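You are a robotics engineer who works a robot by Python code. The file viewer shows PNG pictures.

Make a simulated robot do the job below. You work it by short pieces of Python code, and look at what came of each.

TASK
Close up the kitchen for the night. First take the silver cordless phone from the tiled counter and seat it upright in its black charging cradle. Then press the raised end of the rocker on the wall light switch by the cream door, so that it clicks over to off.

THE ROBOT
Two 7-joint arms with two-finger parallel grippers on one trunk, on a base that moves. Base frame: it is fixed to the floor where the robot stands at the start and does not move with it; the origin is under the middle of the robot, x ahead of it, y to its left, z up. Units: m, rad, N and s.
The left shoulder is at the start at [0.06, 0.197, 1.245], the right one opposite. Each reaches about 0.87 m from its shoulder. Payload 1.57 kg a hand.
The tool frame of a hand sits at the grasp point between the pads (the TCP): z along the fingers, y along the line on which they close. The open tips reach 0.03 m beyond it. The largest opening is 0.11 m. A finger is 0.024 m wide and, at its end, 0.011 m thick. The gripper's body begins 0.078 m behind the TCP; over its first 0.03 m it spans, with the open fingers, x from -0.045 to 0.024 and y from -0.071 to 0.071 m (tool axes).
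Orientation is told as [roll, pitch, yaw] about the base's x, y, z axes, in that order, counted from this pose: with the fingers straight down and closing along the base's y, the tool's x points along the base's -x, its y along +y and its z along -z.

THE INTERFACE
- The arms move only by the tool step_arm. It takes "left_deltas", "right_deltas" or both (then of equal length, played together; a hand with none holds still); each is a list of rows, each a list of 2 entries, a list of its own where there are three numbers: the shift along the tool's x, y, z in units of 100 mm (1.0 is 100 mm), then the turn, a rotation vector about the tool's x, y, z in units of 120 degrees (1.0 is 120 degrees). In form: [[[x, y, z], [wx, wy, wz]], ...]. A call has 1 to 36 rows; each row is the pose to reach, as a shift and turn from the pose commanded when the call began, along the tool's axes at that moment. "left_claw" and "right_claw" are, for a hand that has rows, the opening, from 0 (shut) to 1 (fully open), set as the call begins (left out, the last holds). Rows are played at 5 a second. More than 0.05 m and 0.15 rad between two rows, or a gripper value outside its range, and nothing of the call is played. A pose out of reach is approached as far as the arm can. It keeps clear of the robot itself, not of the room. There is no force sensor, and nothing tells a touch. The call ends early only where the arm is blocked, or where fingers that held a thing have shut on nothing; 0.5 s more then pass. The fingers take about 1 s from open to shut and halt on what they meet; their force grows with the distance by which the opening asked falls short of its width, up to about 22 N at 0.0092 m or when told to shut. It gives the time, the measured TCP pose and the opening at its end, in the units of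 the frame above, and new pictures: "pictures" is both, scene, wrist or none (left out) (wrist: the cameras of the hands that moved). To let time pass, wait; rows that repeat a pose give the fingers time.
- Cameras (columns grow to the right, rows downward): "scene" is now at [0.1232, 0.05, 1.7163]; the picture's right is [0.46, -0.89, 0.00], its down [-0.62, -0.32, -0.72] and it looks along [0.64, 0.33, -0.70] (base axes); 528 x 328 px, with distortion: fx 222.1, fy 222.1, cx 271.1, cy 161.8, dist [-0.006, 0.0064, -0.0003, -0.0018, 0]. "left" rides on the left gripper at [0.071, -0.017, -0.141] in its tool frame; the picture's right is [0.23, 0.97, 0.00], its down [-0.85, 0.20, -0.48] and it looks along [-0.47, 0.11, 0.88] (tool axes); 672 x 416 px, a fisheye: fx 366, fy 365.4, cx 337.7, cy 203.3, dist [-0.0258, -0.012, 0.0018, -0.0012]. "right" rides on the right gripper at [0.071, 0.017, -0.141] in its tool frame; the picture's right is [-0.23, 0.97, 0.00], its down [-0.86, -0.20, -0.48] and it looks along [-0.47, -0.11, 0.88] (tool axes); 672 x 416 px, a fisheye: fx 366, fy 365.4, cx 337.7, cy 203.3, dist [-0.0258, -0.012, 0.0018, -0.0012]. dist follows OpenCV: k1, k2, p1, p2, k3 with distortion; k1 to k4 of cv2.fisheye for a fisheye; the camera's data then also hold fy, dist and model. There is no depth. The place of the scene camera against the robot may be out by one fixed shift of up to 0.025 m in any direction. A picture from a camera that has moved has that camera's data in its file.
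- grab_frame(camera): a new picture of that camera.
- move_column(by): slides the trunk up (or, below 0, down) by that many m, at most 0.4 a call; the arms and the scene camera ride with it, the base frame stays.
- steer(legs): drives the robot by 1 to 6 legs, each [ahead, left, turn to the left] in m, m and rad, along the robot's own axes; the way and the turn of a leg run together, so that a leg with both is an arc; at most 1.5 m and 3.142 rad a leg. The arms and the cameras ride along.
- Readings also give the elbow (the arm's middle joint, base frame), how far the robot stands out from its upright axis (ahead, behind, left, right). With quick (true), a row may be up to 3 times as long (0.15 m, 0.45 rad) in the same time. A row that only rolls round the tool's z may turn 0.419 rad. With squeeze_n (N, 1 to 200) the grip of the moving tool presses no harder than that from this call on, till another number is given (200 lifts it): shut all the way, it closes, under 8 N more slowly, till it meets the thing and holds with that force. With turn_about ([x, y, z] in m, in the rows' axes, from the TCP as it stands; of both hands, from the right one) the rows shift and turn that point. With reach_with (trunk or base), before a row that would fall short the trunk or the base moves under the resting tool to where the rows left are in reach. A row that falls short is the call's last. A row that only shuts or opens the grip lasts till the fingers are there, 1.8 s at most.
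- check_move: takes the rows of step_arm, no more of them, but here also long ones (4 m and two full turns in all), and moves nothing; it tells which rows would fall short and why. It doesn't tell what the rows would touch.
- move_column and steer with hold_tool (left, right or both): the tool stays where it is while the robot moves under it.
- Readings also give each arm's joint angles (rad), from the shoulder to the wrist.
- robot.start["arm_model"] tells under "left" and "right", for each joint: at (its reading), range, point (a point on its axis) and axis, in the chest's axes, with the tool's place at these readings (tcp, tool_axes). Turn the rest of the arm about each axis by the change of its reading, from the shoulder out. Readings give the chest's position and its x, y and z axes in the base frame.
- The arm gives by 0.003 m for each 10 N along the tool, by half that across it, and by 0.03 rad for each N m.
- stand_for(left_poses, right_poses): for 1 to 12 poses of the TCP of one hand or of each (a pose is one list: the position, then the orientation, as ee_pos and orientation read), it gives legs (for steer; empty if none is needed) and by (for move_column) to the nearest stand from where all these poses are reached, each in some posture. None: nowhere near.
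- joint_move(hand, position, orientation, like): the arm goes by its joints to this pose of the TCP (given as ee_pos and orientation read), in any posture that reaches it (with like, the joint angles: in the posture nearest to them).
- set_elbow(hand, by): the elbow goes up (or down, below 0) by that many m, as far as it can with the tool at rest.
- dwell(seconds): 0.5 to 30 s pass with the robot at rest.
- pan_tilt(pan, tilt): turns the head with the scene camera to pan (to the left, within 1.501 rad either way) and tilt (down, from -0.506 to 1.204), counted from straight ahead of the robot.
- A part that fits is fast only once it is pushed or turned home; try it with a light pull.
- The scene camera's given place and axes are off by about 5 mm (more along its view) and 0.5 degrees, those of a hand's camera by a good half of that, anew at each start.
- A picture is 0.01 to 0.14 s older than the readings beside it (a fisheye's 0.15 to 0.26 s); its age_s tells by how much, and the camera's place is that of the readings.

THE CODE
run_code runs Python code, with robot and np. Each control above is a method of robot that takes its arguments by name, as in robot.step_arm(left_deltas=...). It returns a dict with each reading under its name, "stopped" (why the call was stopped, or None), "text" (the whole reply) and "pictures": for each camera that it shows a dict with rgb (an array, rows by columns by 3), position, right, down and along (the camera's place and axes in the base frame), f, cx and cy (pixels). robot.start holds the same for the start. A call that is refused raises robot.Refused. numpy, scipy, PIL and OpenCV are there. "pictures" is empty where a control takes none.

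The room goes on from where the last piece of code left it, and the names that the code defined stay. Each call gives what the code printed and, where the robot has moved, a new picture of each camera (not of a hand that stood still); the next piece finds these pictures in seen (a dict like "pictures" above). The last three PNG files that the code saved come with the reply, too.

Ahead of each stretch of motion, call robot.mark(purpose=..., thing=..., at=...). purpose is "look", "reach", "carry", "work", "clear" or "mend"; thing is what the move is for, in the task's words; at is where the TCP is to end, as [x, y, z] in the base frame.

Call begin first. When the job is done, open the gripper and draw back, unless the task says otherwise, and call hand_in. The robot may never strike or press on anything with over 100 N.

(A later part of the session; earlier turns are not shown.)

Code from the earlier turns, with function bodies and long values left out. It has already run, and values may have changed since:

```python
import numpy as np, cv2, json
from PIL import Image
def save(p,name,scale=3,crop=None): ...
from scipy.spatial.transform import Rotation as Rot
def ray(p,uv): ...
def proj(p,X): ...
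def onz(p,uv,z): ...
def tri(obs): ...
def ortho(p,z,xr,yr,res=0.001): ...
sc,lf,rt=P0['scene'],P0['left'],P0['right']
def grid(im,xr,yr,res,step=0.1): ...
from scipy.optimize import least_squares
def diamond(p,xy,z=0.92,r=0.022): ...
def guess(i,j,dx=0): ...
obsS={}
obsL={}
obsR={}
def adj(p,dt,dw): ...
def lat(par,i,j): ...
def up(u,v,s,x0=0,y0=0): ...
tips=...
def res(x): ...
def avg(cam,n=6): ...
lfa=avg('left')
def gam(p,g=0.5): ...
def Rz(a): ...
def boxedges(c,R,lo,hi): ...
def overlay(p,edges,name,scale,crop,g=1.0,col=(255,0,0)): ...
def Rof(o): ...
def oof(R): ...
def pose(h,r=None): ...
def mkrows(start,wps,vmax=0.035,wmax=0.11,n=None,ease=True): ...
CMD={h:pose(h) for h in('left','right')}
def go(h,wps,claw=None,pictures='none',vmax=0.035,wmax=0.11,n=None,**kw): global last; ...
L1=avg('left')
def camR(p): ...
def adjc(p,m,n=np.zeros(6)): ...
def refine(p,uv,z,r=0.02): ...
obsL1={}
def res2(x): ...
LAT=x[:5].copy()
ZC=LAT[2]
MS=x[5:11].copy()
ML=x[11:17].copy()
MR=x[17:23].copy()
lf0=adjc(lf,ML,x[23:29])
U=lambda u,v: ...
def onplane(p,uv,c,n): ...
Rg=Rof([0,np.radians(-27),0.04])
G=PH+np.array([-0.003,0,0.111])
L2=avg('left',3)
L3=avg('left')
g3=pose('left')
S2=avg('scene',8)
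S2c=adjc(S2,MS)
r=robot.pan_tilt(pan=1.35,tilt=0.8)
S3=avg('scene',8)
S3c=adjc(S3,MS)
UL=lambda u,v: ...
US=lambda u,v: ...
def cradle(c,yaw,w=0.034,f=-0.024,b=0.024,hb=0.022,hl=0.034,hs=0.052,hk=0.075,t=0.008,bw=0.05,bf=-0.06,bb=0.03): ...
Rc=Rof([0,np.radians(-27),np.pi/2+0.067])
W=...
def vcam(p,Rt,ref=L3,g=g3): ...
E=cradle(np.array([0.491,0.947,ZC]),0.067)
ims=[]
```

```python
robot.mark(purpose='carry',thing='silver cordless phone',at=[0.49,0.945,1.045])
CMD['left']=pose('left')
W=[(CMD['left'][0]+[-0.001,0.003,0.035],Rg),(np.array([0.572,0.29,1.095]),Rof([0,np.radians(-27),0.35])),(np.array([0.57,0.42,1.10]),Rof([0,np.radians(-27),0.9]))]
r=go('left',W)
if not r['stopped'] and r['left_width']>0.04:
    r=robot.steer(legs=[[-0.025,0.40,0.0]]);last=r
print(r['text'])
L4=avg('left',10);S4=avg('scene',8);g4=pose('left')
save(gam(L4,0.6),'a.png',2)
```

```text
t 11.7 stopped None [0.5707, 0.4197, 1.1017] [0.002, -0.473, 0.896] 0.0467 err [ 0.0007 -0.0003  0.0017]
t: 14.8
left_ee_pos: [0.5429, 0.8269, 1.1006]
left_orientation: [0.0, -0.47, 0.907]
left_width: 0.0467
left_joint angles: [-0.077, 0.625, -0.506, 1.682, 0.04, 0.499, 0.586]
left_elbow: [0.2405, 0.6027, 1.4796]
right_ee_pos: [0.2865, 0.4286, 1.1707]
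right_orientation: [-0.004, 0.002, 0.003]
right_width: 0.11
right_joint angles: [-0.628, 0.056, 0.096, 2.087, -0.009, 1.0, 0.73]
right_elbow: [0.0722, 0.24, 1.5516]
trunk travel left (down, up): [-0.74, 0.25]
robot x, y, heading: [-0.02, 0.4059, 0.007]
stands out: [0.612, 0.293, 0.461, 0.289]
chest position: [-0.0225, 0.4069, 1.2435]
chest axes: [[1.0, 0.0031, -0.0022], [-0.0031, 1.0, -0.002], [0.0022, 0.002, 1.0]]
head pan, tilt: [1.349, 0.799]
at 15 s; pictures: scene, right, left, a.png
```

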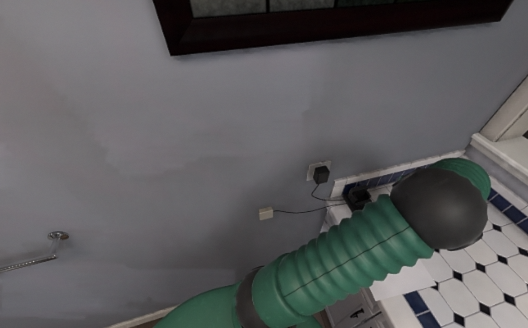

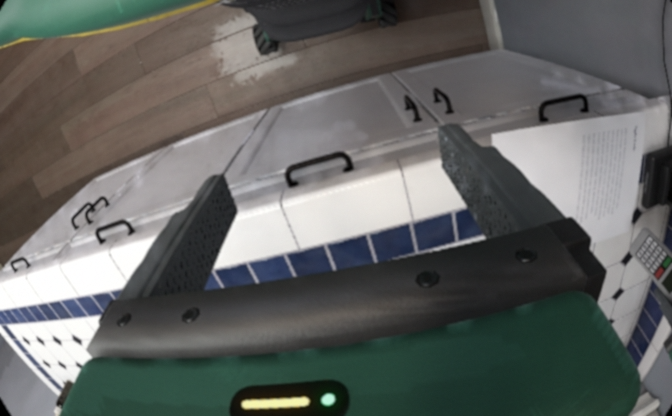

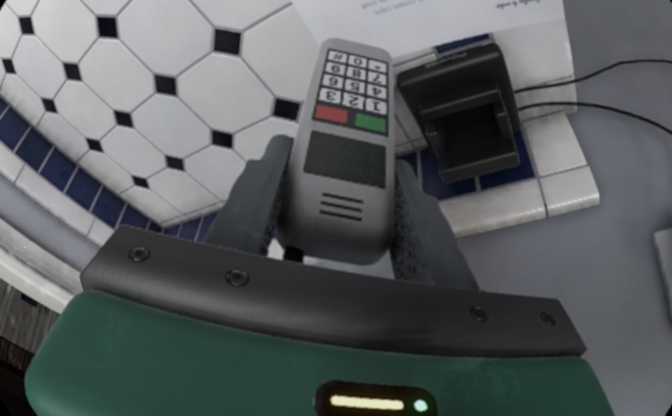

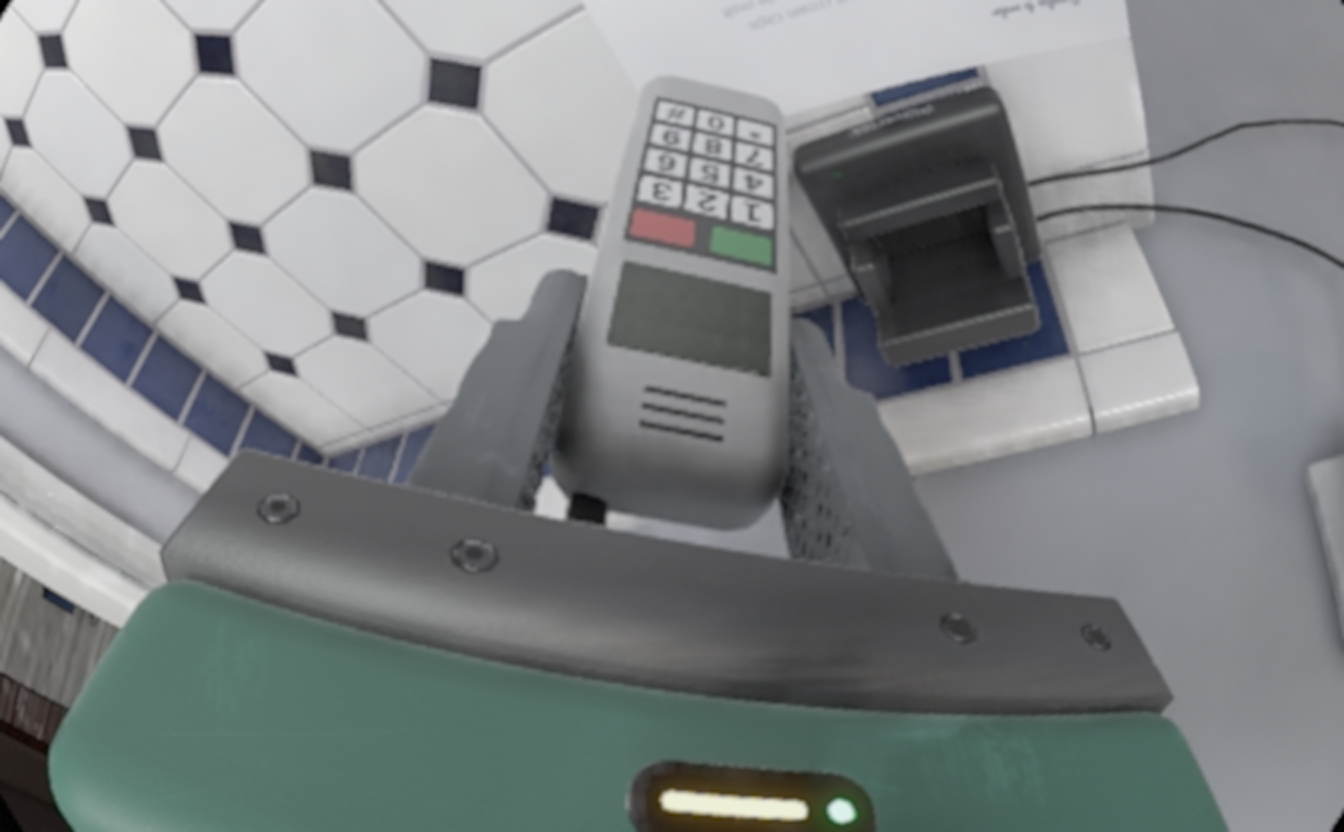

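```python
L4=avg('left',24);R4=avg('right',12)
def enh(p,lo=0,hi=90,g=0.7):
    q=dict(p);q['rgb']=255*np.clip((p['rgb']-lo)/(hi-lo),0,1)**g;return q
save(enh(L4),'a.png',8,(390,35,530,190))
obsL4={}
for uv in [(52,50),(215,54),(455,84),(145,143),(332,170),(573,218),(98,210),(247,237),(444,277),(188,290),(350,326),(281,363)]:
    k,uv2,d=refine(adjc(L4,ML),up(*uv,2),ZC); obsL4[k]=uv2; print(k,d)
obsL3={}
for uv in [(200,126),(400,139),(907,235),(1106,295),(1241,346),(248,283),(421,309),(1001,418),(1134,446),(1233,469),(173,366),(291,390),(1046,521),(1149,534),(1225,544)]:
    k,uv2,d=refine(adjc(L3,ML),up(*uv,2),ZC); obsL3[k]=uv2; print(k,d)
save(enh(S4,hi=120),'b.png',20,(338,178,380,218))
save(enh(R4,hi=150),'c.png',8,(612,135,672,300))
```

```text
(np.int64(3), np.int64(5)) [2.978  5.0628]
(np.int64(2), np.int64(6)) [1.9892 6.0545]
(np.int64(1), np.int64(7)) [0.9971 7.051 ]
(np.int64(3), np.int64(6)) [2.9815 6.0515]
(np.int64(2), np.int64(7)) [1.9904 7.0483]
(np.int64(1), np.int64(8)) [1.0007 8.0387]
(np.int64(4), np.int64(6)) [3.9717 6.0501]
(np.int64(3), np.int64(7)) [2.9833 7.0419]
(np.int64(2), np.int64(8)) [1.988  8.0384]
(np.int64(4), np.int64(7)) [3.9785 7.04  ]
(np.int64(3), np.int64(8)) [2.9849 8.0327]
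(np.int64(4), np.int64(8)) [3.9772 8.0337]
(np.int64(0), np.int64(-1)) [ 0.0078 -1.0052]
(np.int64(0), np.int64(0)) [ 0.0079 -0.0091]
(np.int64(0), np.int64(2)) [0.0063 1.9827]
(np.int64(0), np.int64(3)) [0.0094 2.9826]
(np.int64(0), np.int64(4)) [0.0166 3.9769]
(np.int64(1), np.int64(-1)) [ 1.0047 -1.011 ]
(np.int64(1), np.int64(0)) [ 1.0073 -0.0146]
(np.int64(1), np.int64(3)) [1.0137 2.9783]
(np.int64(1), np.int64(4)) [1.0165 3.9802]
(np.int64(1), np.int64(5)) [1.0217 4.9828]
(np.int64(2), np.int64(-2)) [ 1.9929 -2.0138]
(np.int64(2), np.int64(-1)) [ 2.0029 -1.0164]
(np.int64(2), np.int64(4)) [2.0199 3.9842]
(np.int64(2), np.int64(5)) [2.0275 4.9874]
(np.int64(2), np.int64(6)) [2.0316 5.9947]
at 15 s; pictures: a.png, b.png, c.png
```

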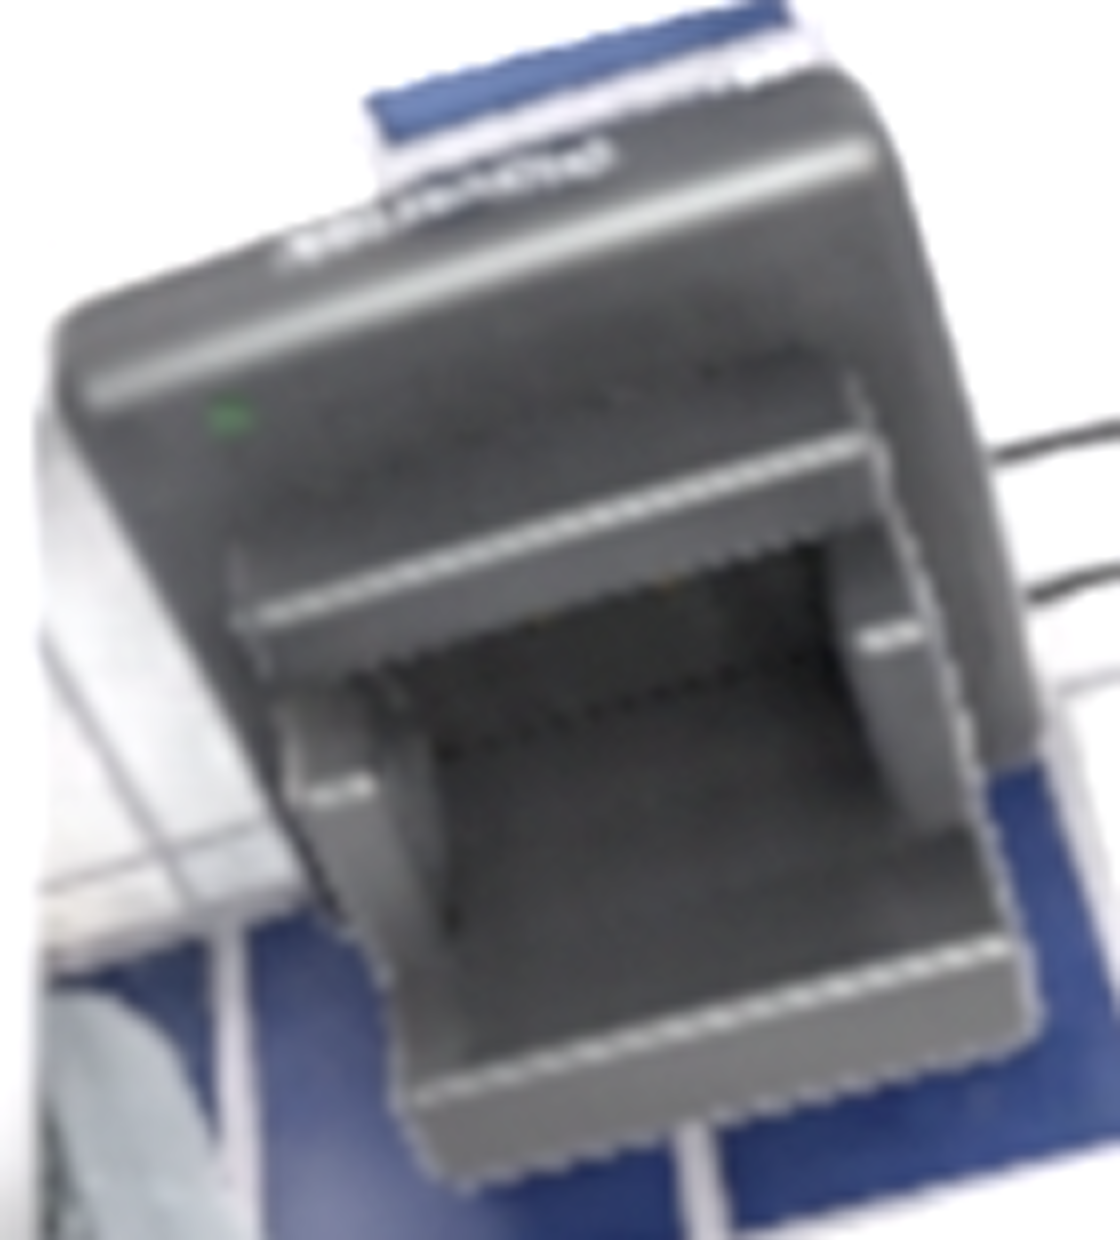

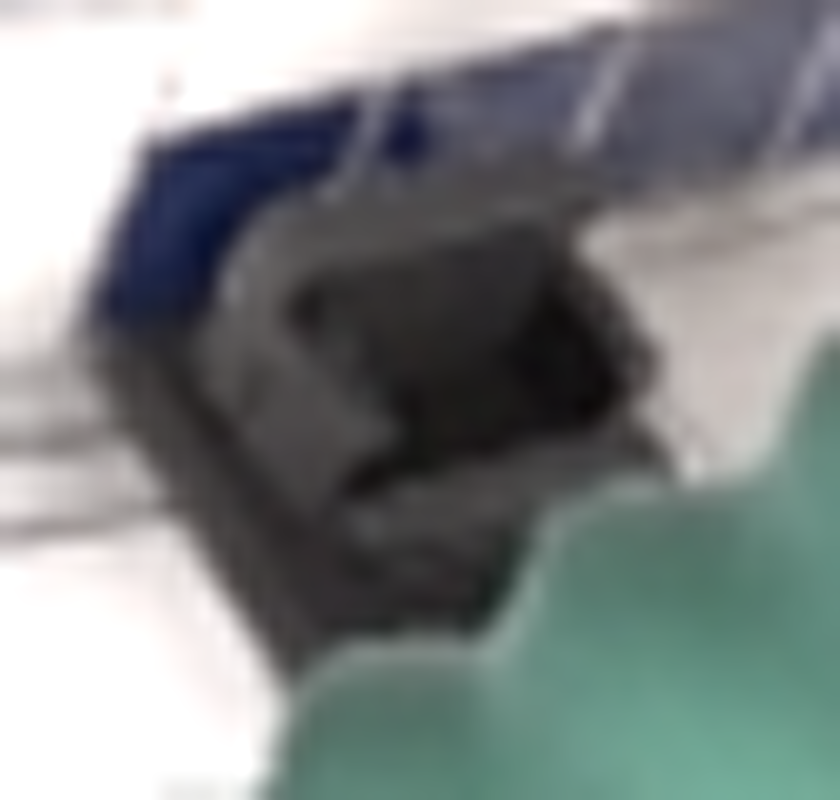

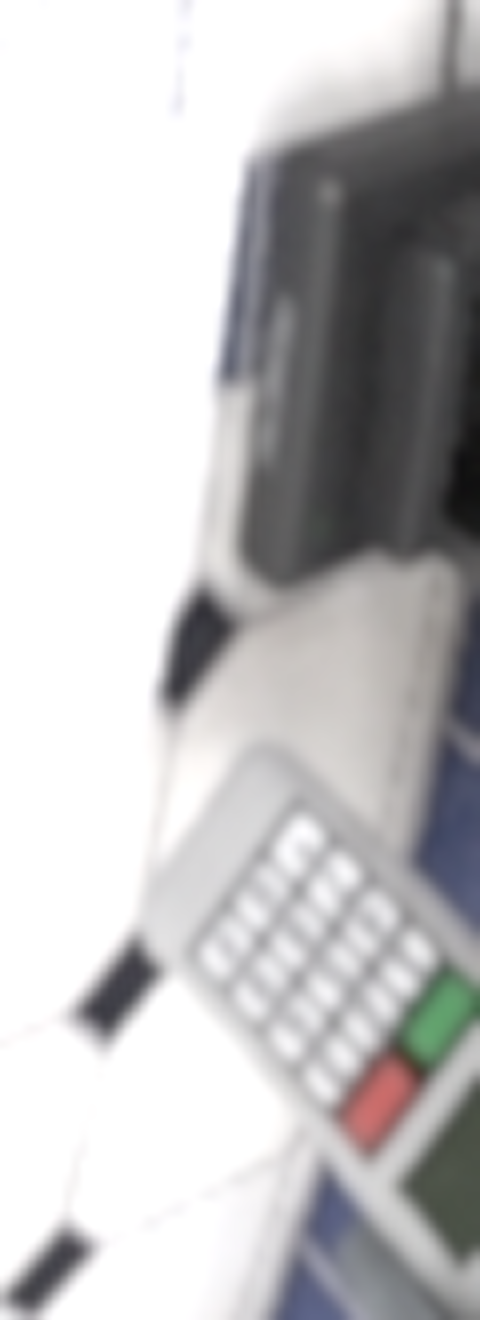

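```python
U4=lambda u,v:up(u,v,8,390,35);US4=lambda u,v:up(u,v,20,338,178)
names=['cx','cy','yaw','tilt','wo','wi','fo','fi','bo','hb','hl','hs','hk','hf','sf']
c0=dict(cx=0.49,cy=0.95,yaw=0.067,tilt=0,wo=0.035,wi=0.026,fo=-0.028,fi=0.016,bo=0.03,hb=0.022,hl=0.038,hs=0.052,hk=0.07,hf=0.02,sf=-0.012)
def cpt(c,x,y,z):
    v=np.array([x,y+np.tan(c['tilt'])*(z-0.03),z]);return np.array([c['cx'],c['cy'],c['z']])+Rz(c['yaw'])@v
def cpts(c):
    d={}
    for s,n in((1,'p'),(-1,'m')):
        d['lipft'+n]=cpt(c,s*c['wo'],c['fo'],c['hl']);d['lipfb'+n]=cpt(c,s*c['wo'],c['fo'],c['hb'])
        d['liprt'+n]=cpt(c,s*c['wo'],-c['fi'],c['hl'])
        d['bkf'+n]=cpt(c,s*c['wo'],c['fi'],c['hk']);d['bkr'+n]=cpt(c,s*c['wo'],c['bo'],c['hk'])
        d['sfo'+n]=cpt(c,s*c['wo'],c['sf'],c['hs']);d['sfi'+n]=cpt(c,s*c['wi'],c['sf'],c['hs'])
        d['sro'+n]=cpt(c,s*c['wo'],c['fi'],c['hs']);d['sri'+n]=cpt(c,s*c['wi'],c['fi'],c['hs'])
        d['fl'+n]=cpt(c,s*c['wi'],c['fi'],c['hf'])
    return d
oL4={k:U4(*v) for k,v in dict(lipftp=(232,622),lipftm=(878,432),lipfbp=(226,535),lipfbm=(850,348),liprtp=(275,700),liprtm=(900,515),bkfp=(400,1100),bkfm=(1025,935),bkrp=(448,1200),bkrm=(1048,1040),sfop=(288,805),sfip=(380,780),srop=(385,990),srip=(462,965),sfim=(848,645),sfom=(935,625),srim=(905,845),srom=(985,820),flp=(432,760),flm=(830,648),led=(228,415)).items()}
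oL4.update(t1=up(1071,355,2),t2=up(957,382,2),t3=U4(362,95),t4=U4(228,925))
oL0={k:UL(*v) for k,v in dict(bkrm=(862,497),bkfm=(795,487),bkfp=(598,840),bkrp=(665,842),sfom=(645,420),sfim=(615,470),srom=(742,428),lipftm=(565,335),lipftp=(360,710),led=(265,622),t1=(955,450),t2=(800,720),t3=(197,408),t4=(482,775)).items()}
oS4={k:US4(*v) for k,v in dict(bkfm=(275,280),bkrm=(255,210),bkfp=(600,215),lipftm=(350,550),t1=(140,145),t2=(375,88)).items()}
oR4={k:up(*v,8,612,135) for k,v in dict(lipftm=(445,245),lipftp=(405,562),t3=(217,387)).items()}
obsR4={}
for uv in [up(120,990,8,612,135),up(48,1270,8,612,135)]:
    k,uv2,d=refine(adjc(R4,MR),uv,ZC,0.017); obsR4[k]=uv2; print(k,d)
obsS4={}
for uv in [(460,278),(479,299),(489,274),(510,297),(519,270),(498,249),(500,324),(481,232)]:
    k,uv2,d=refine(adjc(S4,MS),uv,ZC); obsS4[k]=uv2; print(k,d)
def odo(p,o):
    R=Rz(o[2]);c=np.array([0.5,0.9,0]);q=adj(p,np.zeros(3),[0,0,o[2]]);q['position']=c+R@(p['position']-c)+[o[0],o[1],0];return q
free=['led','t1','t2','t3','t4']
f0=np.array([[0.52,0.91,0.94],[0.44,1.0,0.97],[0.49,1.0,0.97],[0.5,0.88,0.915],[0.55,1.0,0.92]]).ravel()
def unpack(x):
    par=x[:5];ms,ml,mr=x[5:11],x[11:17],x[17:23];o=x[23:26];N=x[26:26+42].reshape(7,6)
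    cams=dict(S0=odo(adjc(sc,ms),o),L0=odo(adjc(lfa,ml,N[0]),o),R0=odo(adjc(rt,mr,N[1]),o),L1=odo(adjc(L1,ml,N[2]),o),L3=odo(adjc(L3,ml,N[3]),o),L4=adjc(L4,ml,N[4]),S4=adjc(S4,ms,N[5]),R4=adjc(R4,mr,N[6]))
    c=dict(zip(names,x[68:68+len(names)]));c['z']=par[2]
    return par,cams,c,N,x[68+len(names):].reshape(-1,3)
def res3(x):
    par,cams,c,N,F=unpack(x);r=[]
    for n,o in dict(S0=obsS,L0=obsL,R0=obsR,L1=obsL1,L3=obsL3,L4=obsL4,S4=obsS4,R4=obsR4).items():
        r+=list(((proj(cams[n],[lat(par,*k) for k in o])-np.array(list(o.values())))/0.3).ravel())
    for X,uv in tips:
        r+=list((proj(adjc(sc,x[5:11]),X)[0]-uv)/0.8)
    d=cpts(c);d.update(zip(free,F))
    for n,o in dict(L4=oL4,L0=oL0,S4=oS4,R4=oR4).items():
        r+=list(((proj(cams[n],[d[k] for k in o])-np.array(list(o.values())))/0.7).ravel())
    r+=list(x[5:8]/0.014)+list(x[8:11]/0.007)+list(x[11:14]/0.0025)+list(x[14:17]/0.005)+list(x[17:20]/0.0025)+list(x[20:23]/0.005)+list(x[23:26]/0.01)
    r+=list((N[:,:3]/0.0008).ravel())+list((N[:,3:]/0.002).ravel())
    return np.array(r)
sol=least_squares(res3,np.r_[LAT,MS,ML,MR,np.zeros(45),[c0[n] for n in names],f0],loss='soft_l1');x3=sol.x
sd=np.sqrt(np.diag(np.linalg.inv(sol.jac.T@sol.jac)))
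par,cams,C,N,F=unpack(x3)
print(sol.cost,par,x3[5:23].reshape(3,6),x3[23:26],N,F,sep='\n')
for i,n in enumerate(names): print(n,round(C[n],4),round(sd[68+i],4))
def cedges(c):
    import itertools
    E=[]
    for lo,hi,col in [((-c['wo'],c['fo'],c['hb']),(c['wo'],-c['fi'],c['hl']),(0,128,255)),((-c['wo'],c['fi'],c['hf']),(c['wo'],c['bo'],c['hk']),(0,255,0)),((c['wi'],c['sf'],c['hf']),(c['wo'],c['fi'],c['hs']),(255,0,0)),((-c['wo'],c['sf'],c['hf']),(-c['wi'],c['fi'],c['hs']),(255,0,0))]:
        for a,b in boxedges(np.zeros(3),np.eye(3),lo,hi): E.append((cpt(c,*a),cpt(c,*b),col))
    return E
overlay(enh(cams['L4']),cedges(C),'a.png',8,(390,35,530,190));overlay(enh(cams['L0']),cedges(C),'b.png',10,(555,210,655,305));overlay(enh(cams['S4']),cedges(C),'c.png',20,(338,178,380,218))
```

```text
(np.int64(1), np.int64(8)) [1.0031 8.0208]
(np.int64(2), np.int64(8)) [1.998  8.0312]
(np.int64(1), np.int64(5)) [0.9931 4.9547]
(np.int64(1), np.int64(4)) [0.9901 3.9574]
(np.int64(2), np.int64(5)) [1.994 4.956]
(np.int64(2), np.int64(4)) [1.9889 3.9594]
(np.int64(3), np.int64(4)) [3.4329 4.2172]
(np.int64(3), np.int64(5)) [2.9908 4.9586]
code4:12: RuntimeWarning: invalid value encountered in scalar divide
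  c=np.array([xr[1]-res*(w*rr).sum()/w.sum(),yr[1]-res*(w*cc).sum()/w.sum()])
code10:8: RuntimeWarning: invalid value encountered in cast
  return tuple(np.round(d).astype(int)),uv2,d
(np.int64(-9223372036854775808), np.int64(-9223372036854775808)) [nan nan]
(np.int64(3), np.int64(6)) [3.0481 5.8796]
Traceback (most recent call last):
  File "code18", line 49, in <module>
    sol=least_squares(res3,np.r_[LAT,MS,ML,MR,np.zeros(45),[c0[n] for n in names],f0],loss='soft_l1');x3=sol.x
ValueError: Residuals are not finite in the initial point.
at 15 s; pictures: none, as the robot has not moved
```

```python
obsS4={k:v for k,v in obsS4.items() if k in[(1,5),(1,4),(2,5),(2,4),(3,5)]}
sol=least_squares(res3,np.r_[LAT,MS,ML,MR,np.zeros(45),[c0[n] for n in names],f0],loss='soft_l1',x_scale='jac');x3=sol.x
sd=np.sqrt(np.diag(np.linalg.inv(sol.jac.T@sol.jac)))
par,cams,C,N,F=unpack(x3)
print(sol.cost,par,x3[5:23].reshape(3,6),x3[23:26],N,F,sep='\n')
for i,n in enumerate(names): print(n,round(C[n],4),round(sd[68+i],4))
def cedges(c):
    E=[]
    for lo,hi,col in [((-c['wo'],c['fo'],c['hb']),(c['wo'],-c['fi'],c['hl']),(0,128,255)),((-c['wo'],c['fi'],c['hf']),(c['wo'],c['bo'],c['hk']),(0,255,0)),((c['wi'],c['sf'],c['hf']),(c['wo'],c['fi'],c['hs']),(255,0,0)),((-c['wo'],c['sf'],c['hf']),(-c['wi'],c['fi'],c['hs']),(255,0,0))]:
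        for a,b in boxedges(np.zeros(3),np.eye(3),lo,hi): E.append((cpt(c,*a),cpt(c,*b),col))
    return E
overlay(enh(cams['L4']),cedges(C),'a.png',8,(390,35,530,190));overlay(enh(cams['L0']),cedges(C),'b.png',10,(555,210,655,305));overlay(enh(cams['S4']),cedges(C),'c.png',20,(338,178,380,218))
```

```text
55.286059545659626
[0.6134 0.1264 0.9134 0.0665 0.0962]
[[-0.0014  0.0105  0.0018 -0.0007 -0.0068 -0.0035]
 [-0.      0.001   0.0013 -0.0004  0.0006  0.008 ]
 [ 0.0017  0.0004 -0.0001  0.0013  0.0048 -0.0008]]
[-0.0009  0.002  -0.0002]
[[ 0.0002 -0.0001 -0.0003 -0.0003 -0.0005 -0.0006]
 [ 0.     -0.0001  0.     -0.0002 -0.0001 -0.0001]
 [ 0.0006 -0.0001 -0.0009  0.0003 -0.     -0.0005]
 [-0.0001  0.0007  0.     -0.      0.0014  0.0008]
 [-0.0001 -0.0008  0.0016  0.0007 -0.0001  0.0001]
 [ 0.      0.0004 -0.      0.009   0.0003  0.0007]
 [ 0.0001  0.0002  0.      0.0007  0.0002  0.0004]]
[[0.5206 0.9042 0.9382]
 [0.4367 0.9929 0.9914]
 [0.4928 0.999  0.9891]
 [0.4963 0.8835 0.9157]
 [0.5434 0.9761 0.943 ]]
cx 0.4877 0.0017
cy 0.9423 0.0032
yaw 0.0711 0.0058
tilt 0.0954 0.0771
wo 0.036 0.0003
wi 0.0258 0.0004
fo -0.0251 0.0015
fi 0.0135 0.0013
bo 0.0321 0.0017
hb 0.026 0.0024
hl 0.0397 0.0019
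hs 0.0588 0.0019
hk 0.0744 0.0018
hf 0.0288 0.0036
sf -0.017 0.0013
at 15 s; pictures: a.png, b.png, c.png
```

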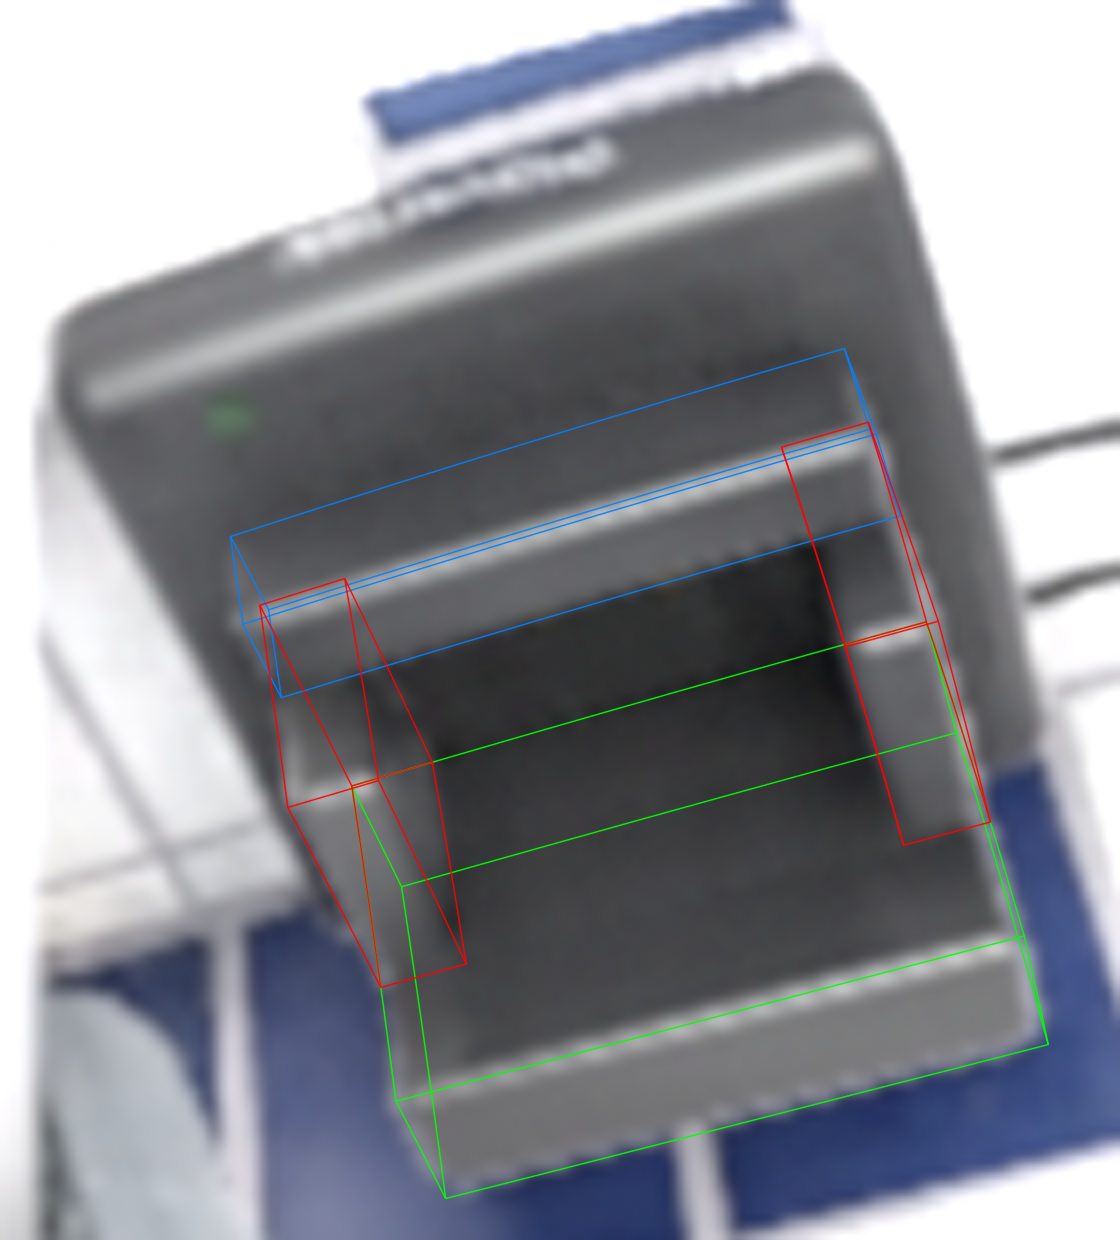

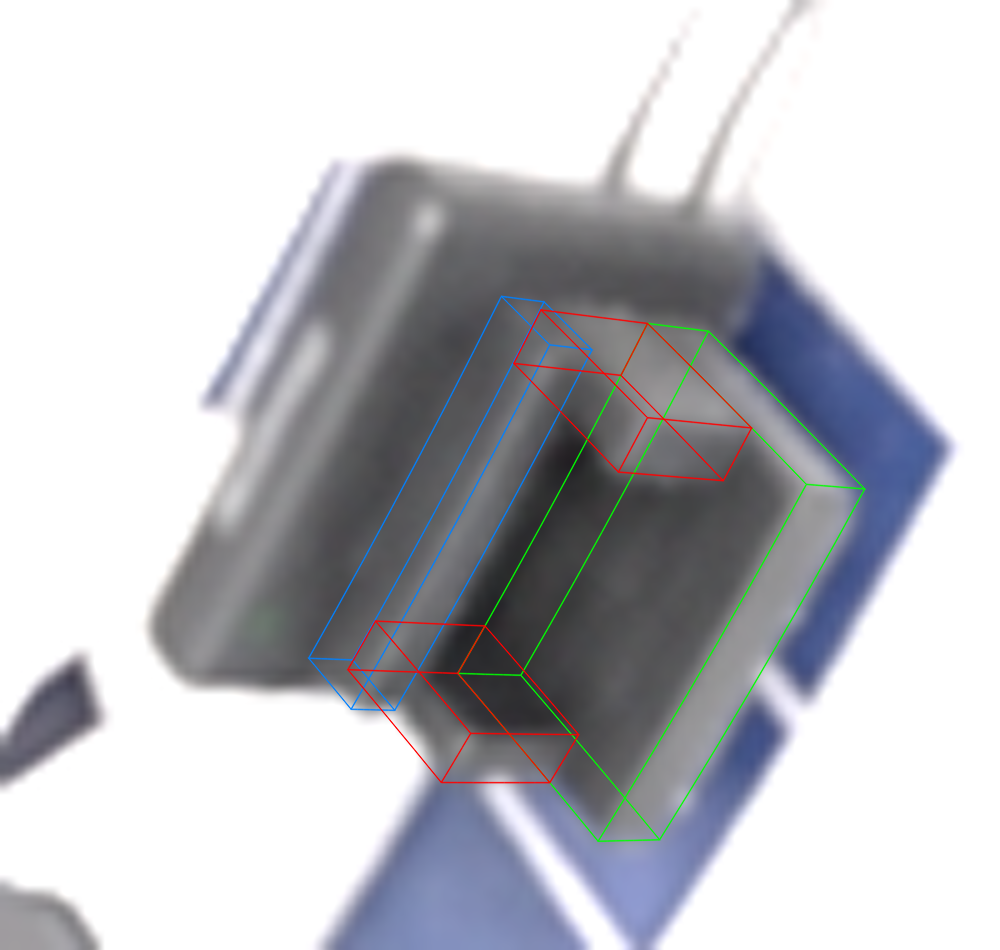

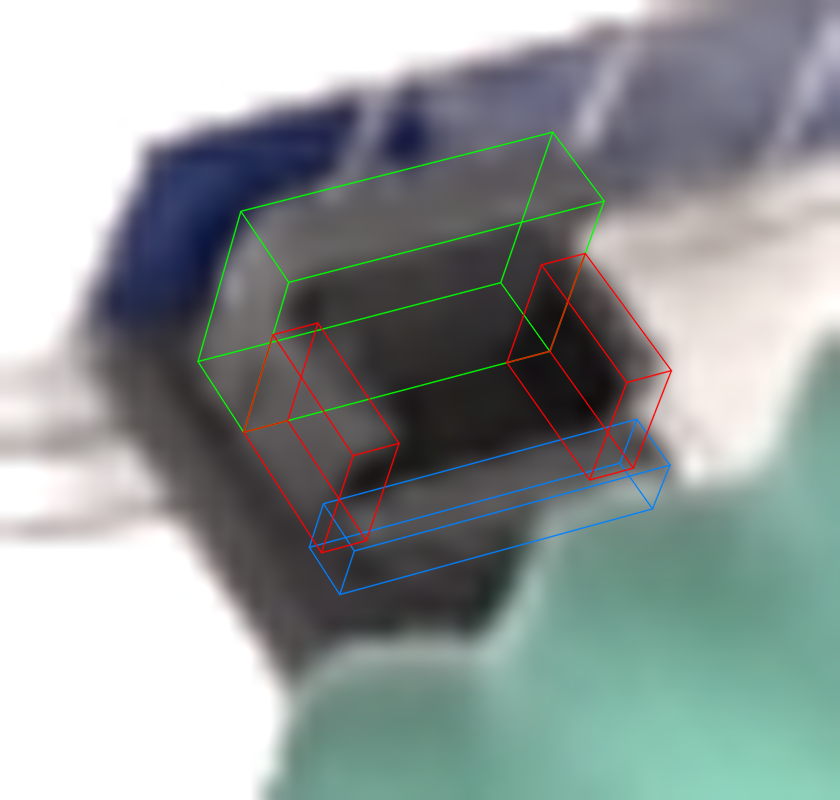

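```python
MS,ML,MR=x3[5:11].copy(),x3[11:17].copy(),x3[17:23].copy()
LAT2=par.copy()
def face(p,c,R,res=0.00025):
    ys=np.arange(0.0205,-0.0205,-res);zs=np.arange(0.134,0.012,-res)
    Y,Z=np.meshgrid(ys,zs)
    P=c+np.stack([0*Y.ravel(),Y.ravel(),Z.ravel()],1)@R.T
    uv=proj(p,P).reshape(Y.shape+(2,))
    from scipy.ndimage import map_coordinates,gaussian_filter
    g=np.log(np.asarray(p['rgb'],float).mean(2)+10)
    f=map_coordinates(g,[uv[...,1],uv[...,0]],order=1)
    return f
from scipy.ndimage import gaussian_filter
def nf(f,s=3):
    h=gaussian_filter(f,s)-gaussian_filter(f,16);return h/np.sqrt(gaussian_filter(h*h,30)+1e-4)
L2c=adjc(L2,ML);L3c=adjc(L3,ML)
# register L1, L2 on the lattice, then find the face plane from both
def reg(p,uvs,lt=None):
    o={}
    for uv in uvs:
        k,uv2,d=refine(p,uv,ZC);o[k]=uv2
    f=lambda n:np.r_[((proj(adj(p,n[:3],n[3:]),[lat(LAT2,*k) for k in o])-np.array(list(o.values())))/0.3).ravel(),n[:3]/0.003,n[3:]/0.005]
    s=least_squares(f,np.zeros(6),loss='soft_l1');print('reg',s.x,s.cost);return adj(p,s.x[:3],s.x[3:])
L2r=reg(L2c,[v for k,v in obsL3.items() if k!=(1,0)]);L1r=reg(adjc(L1,ML),list(obsL1.values()));L3r=reg(L3c,list(obsL3.values()))
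def f(x):
    c=np.array([0.561+x[0],0.2345,LAT2[2]]);R=Rz(0.04+x[1]*10)
    return (nf(face(L1r,c,R))-nf(face(L2r,c,R)))[::3,::3].ravel()
s=least_squares(f,[1e-4,1e-4],diff_step=None,x_scale=1e-3,jac='3-point');print(s.x,s.cost)
cF=np.array([0.561+s.x[0],0.2345,LAT2[2]]);RF=Rz(0.04)
T=face(L2r,cF,RF)
def phonepose(p,c0,R0_):
    f=lambda x:(nf(face(p,c0+x[:3],R0_@Rot.from_rotvec(x[3:]).as_matrix()))-nf(T))[::3,::3].ravel()
    s=least_squares(f,np.zeros(6),x_scale=[1e-3]*3+[1e-2]*3);print('pp',s.x,s.cost)
    return c0+s.x[:3],R0_@Rot.from_rotvec(s.x[3:]).as_matrix()
c3,R3=phonepose(L3r,cF,RF)
# into the camera frame, then to L4
cc=camR(L3r).T@(c3-L3r['position']);Rcc=camR(L3r).T@R3
L4c=adjc(L4,ML)
c4,R4p=phonepose(L4c,L4c['position']+camR(L4c)@cc,camR(L4c)@Rcc)
print(cF,c4,Rot.from_matrix(R4p).as_euler('xyz'))
ims=[face(L1r,cF,RF),T,face(L3r,c3,R3),face(L4c,c4,R4p)]
Image.fromarray(cv2.resize(np.hstack([(255*(i-i.min())/np.ptp(i)).astype(np.uint8) for i in ims]),None,fx=2,fy=2)).save('a.png')
E=boxedges(cF,RF,(0,-0.024,0),(0.027,0.024,0.14))+[(cF,cF+[0,0,0.14])]
a=overlay(L1r,E,None,5,(260,25,410,280));b=overlay(L2r,E,None,5,(260,25,410,280));Image.fromarray(np.hstack([a,b])).save('b.png')
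```

```text
reg [ 0.0001  0.0023 -0.0012  0.0007  0.002   0.0001] 71.62204418640405
reg [-0.0004  0.0018 -0.001   0.0005 -0.0001 -0.0006] 10.711826949572915
reg [-0.001   0.0028  0.0002 -0.0001  0.002   0.0006] 5.517817136867452
[-0.0032 -0.0117] 693.4865218796455
pp [ 0.0004 -0.0012 -0.0013 -0.      0.0052  0.0025] 527.6969829237307
pp [ 0.     -0.     -0.0003  0.0005  0.0018  0.0012] 841.4257854575868
[0.5578 0.2345 0.9134] [0.5332 0.8181 0.984 ] [0.0039 0.0091 0.917 ]
at 15 s; pictures: a.png, b.png
```

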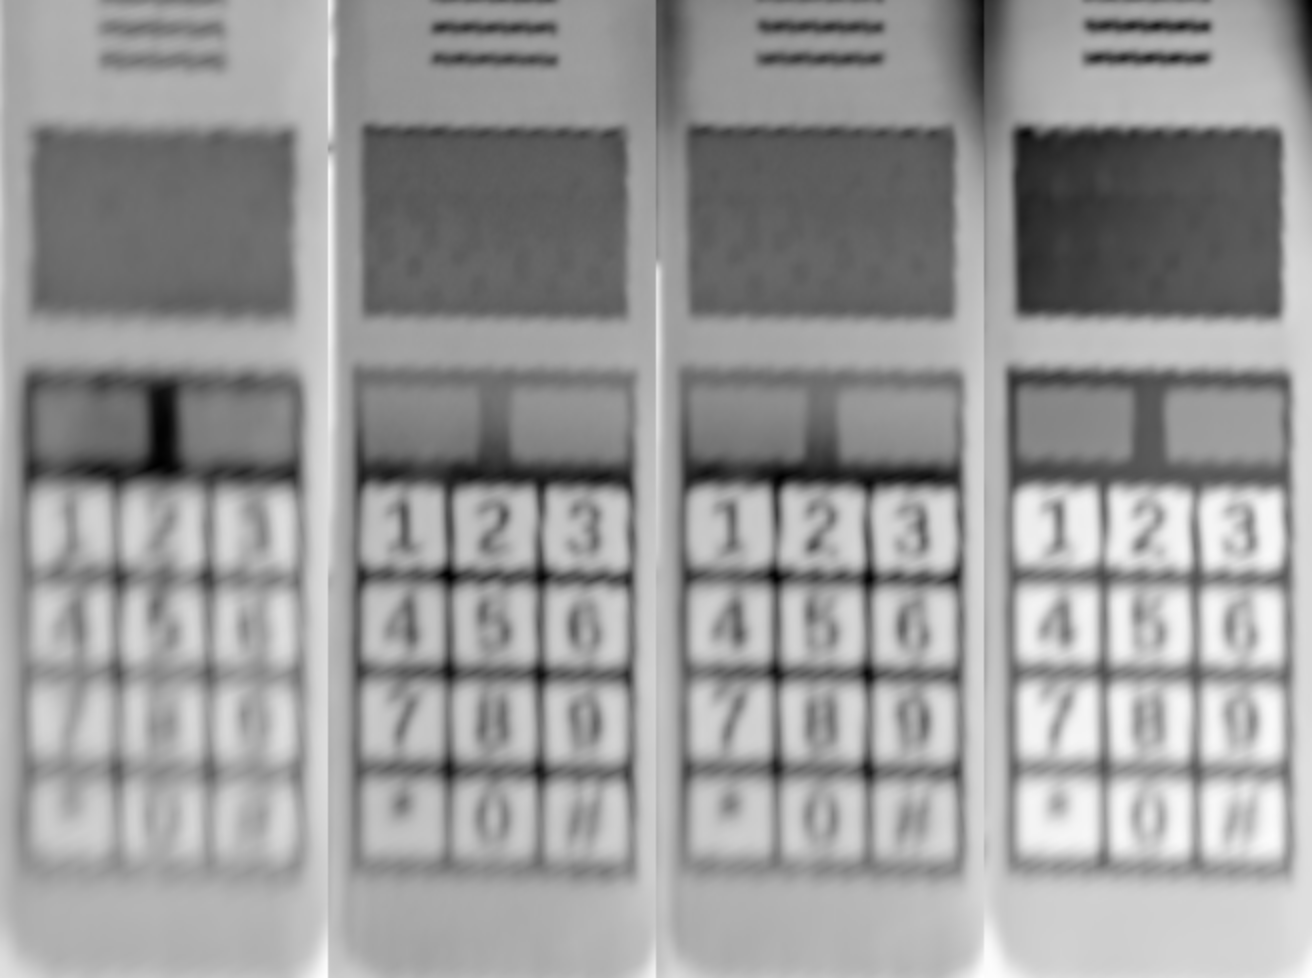

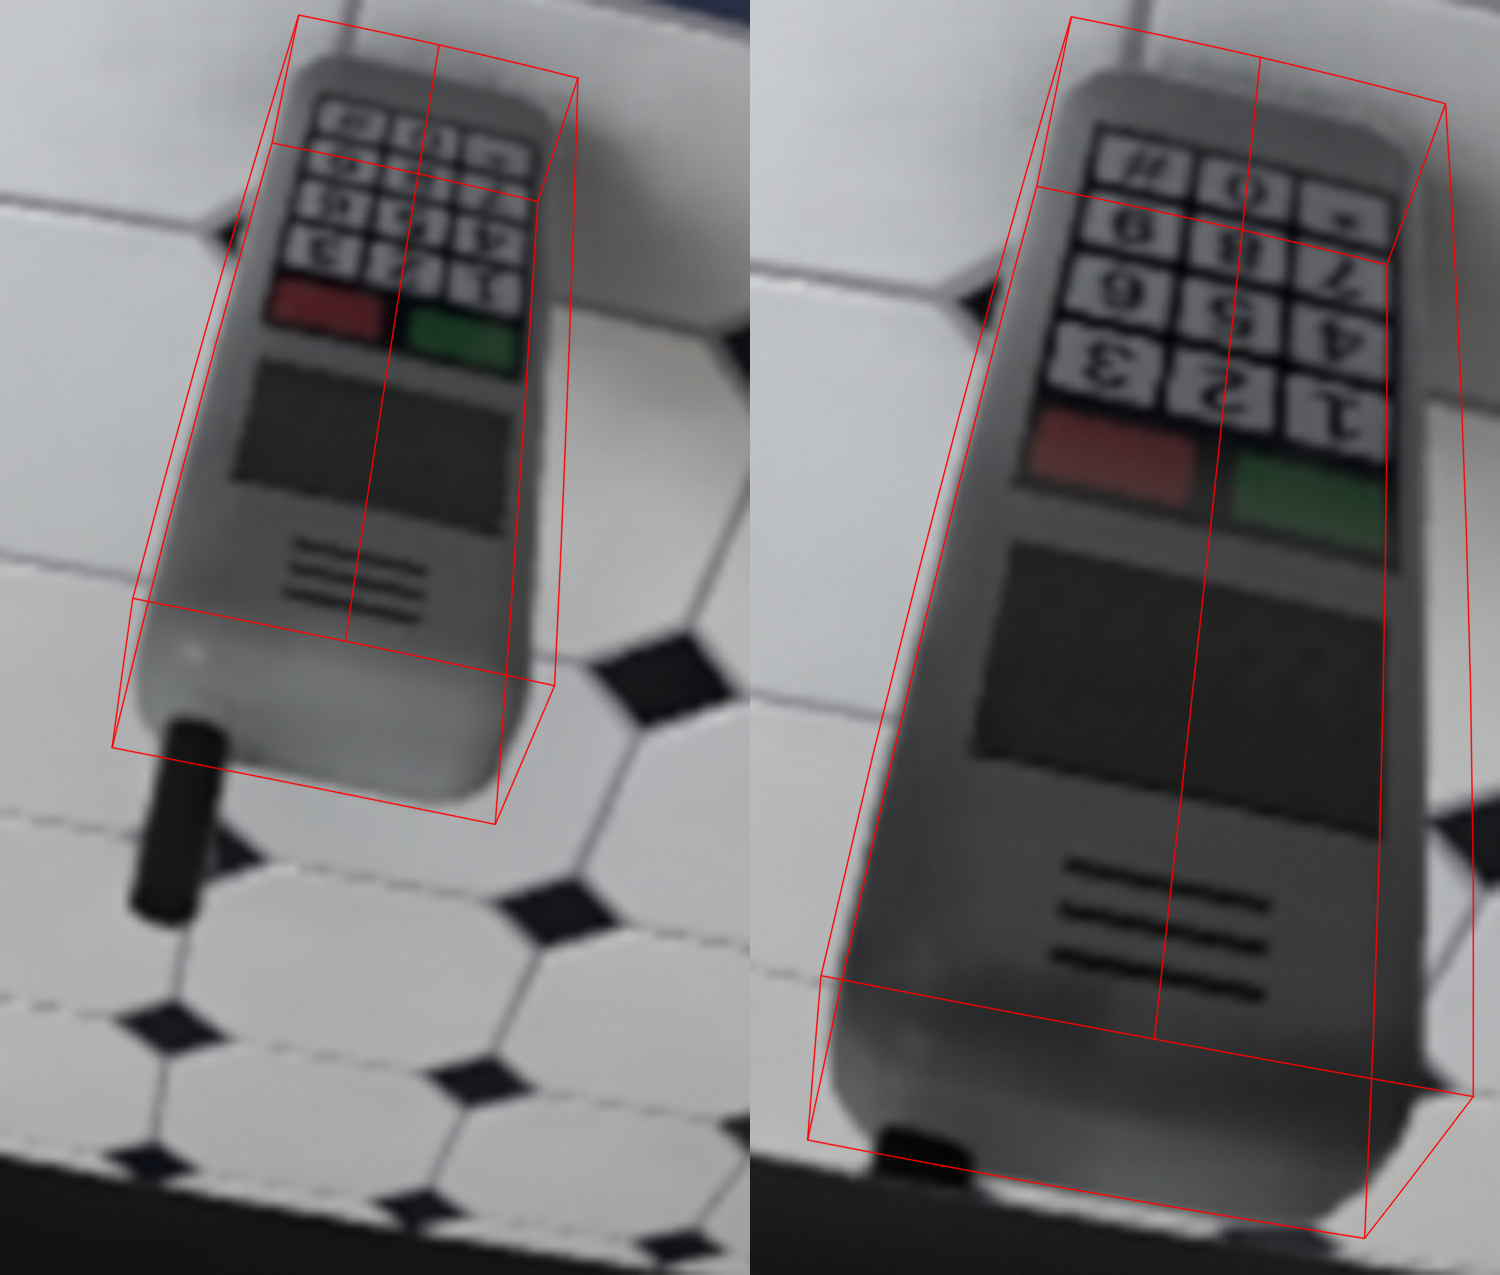

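```python
pk={'red':(-0.009,0.0805),'green':(0.009,0.0805),'star':(0.0115,0.0315),'hash':(-0.0115,0.0315)}
rk={'red':(380,1103),'green':(440,1022),'star':(300,840),'hash':(222,955)}
for k,(y,z) in pk.items():
    X=c4+R4p@np.array([0,y,z]);uv=proj(L4c,X)[0]
    Y,e=tri([(cams['L4'],uv),(cams['R4'],up(*rk[k],8,612,135))])
    print(k,Y,e,np.linalg.norm(Y-cams['L4']['position'])/np.linalg.norm(X-L4c['position']))
L2r=reg(L2c,[v+[-1,0] for k,v in obsL3.items() if k not in[(1,0),(2,-1)]])
s=least_squares(lambda x:f([x[0],0]),[1e-4],x_scale=1e-3,jac='3-point');print(s.x,s.cost)
print('tcp in phone frame',R4p.T@(g4[0]-c4))
for uv in [(585,300),(791,330)]:
    print(R4p.T@(onplane(L4c,up(*uv,2),c4+0.008*R4p[:,0],R4p[:,0])-c4))
for uv in [(617,180),(786,200)]:
    print(R4p.T@(onplane(L4c,up(*uv,2),c4+0.008*R4p[:,0],R4p[:,0])-c4))
```

```text
red [0.5399 0.8107 1.0684] [array([0., 0.]), array([-0., -0.])] 0.9824262793137095
green [0.5257 0.8211 1.0689] [array([-0., -0.]), array([ 0., -0.])] 0.9789804952725544
star [0.524  0.8248 1.0175] [array([0.6, 0.4]), array([-0.2,  0.1])] 0.9990970051852411
hash [0.5423 0.8089 1.0192] [array([-1.4, -0.5]), array([ 0.4, -0.4])] 0.987644475588833
reg [ 0.      0.0023 -0.0014  0.0004  0.001   0.0004] 45.0220976901312
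[-0.0028] 702.8403271929067
tcp in phone frame [ 0.0118 -0.0019  0.1167]
[ 0.008  -0.0233  0.1007]
[0.008  0.024  0.0971]
[ 0.008  -0.023   0.0571]
[0.008  0.0228 0.0499]
at 15 s; pictures: none, as the robot has not moved
```

```python
# phone bottom centre in the tool frame
pb=c4+0.013*R4p[:,0]
Tp=g4[1].T@(pb-g4[0]);TR=g4[1].T@R4p
Cp=camR(L4c).T@(pb-L4c['position']);CR=camR(L4c).T@R4p
def toolfor(pb,Rp):
    Rt=Rp@TR.T;return pb-Rt@Tp,Rt
Rp=Rz(np.pi/2+0.069);ZC=LAT2[2]
cen=np.array([C['cx'],C['cy'],ZC])
w1=toolfor(cen+[0.014,-0.055,0.075],Rz(np.pi/2-0.12))
w2=toolfor(cen-0.010*Rp[:,0]+[0,0,0.073],Rp)
print(w1[0],w2[0],oof(w2[1]))
CMD['left']=pose('left')
print(robot.check_move(left_deltas=mkrows(CMD['left'],[w1,w2]))['text'])
robot.mark(purpose='carry',thing='silver cordless phone',at=[float(v) for v in toolfor(cen+[0,0,0.026],Rp)[0]])
r=go('left',[w1,w2],vmax=0.025,wmax=0.1)
print(r['text'])
L5=avg('left',24);S5=avg('scene',8);R5=avg('right',12);g5=pose('left')
L5c=adjc(L5,ML)
save(enh(L5),'a.png',7,(280,0,460,130))
overlay(enh(L5c),cedges(C),'b.png',7,(280,0,460,130))
save(enh(R5,hi=150),'c.png',8,(612,115,672,240))
```

```text
[0.5034 0.8859 1.1051] [0.4903 0.9312 1.1031] [-0.0043 -0.4791  1.6318]
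every row is in reach
t 17.5 stopped None [0.4922, 0.9291, 1.102] [-0.003, -0.484, 1.634] 0.0467 err [ 0.0019 -0.0021 -0.0011]
t: 17.5
left_ee_pos: [0.4922, 0.9291, 1.102]
left_orientation: [-0.003, -0.484, 1.634]
left_width: 0.0467
left_joint angles: [-0.042, 0.845, -0.761, 1.433, 0.14, 0.815, 1.082]
left_elbow: [0.2852, 0.6147, 1.4328]
right_ee_pos: [0.2858, 0.4281, 1.1706]
right_orientation: [-0.004, 0.002, 0.003]
right_width: 0.11
right_joint angles: [-0.628, 0.052, 0.096, 2.091, -0.007, 0.998, 0.728]
right_elbow: [0.0759, 0.2424, 1.555]
left joints allow a turn about the tool's z of: [4.712, -2.443]
trunk travel left (down, up): [-0.74, 0.25]
robot x, y, heading: [-0.02, 0.4055, 0.007]
stands out: [0.58, 0.292, 0.551, 0.289]
chest position: [-0.0223, 0.4054, 1.2443]
chest axes: [[1.0, 0.003, -0.0021], [-0.003, 1.0, -0.0015], [0.0021, 0.0015, 1.0]]
head pan, tilt: [1.349, 0.799]
at 17 s; pictures: scene, left, a.png, b.png, c.png
```

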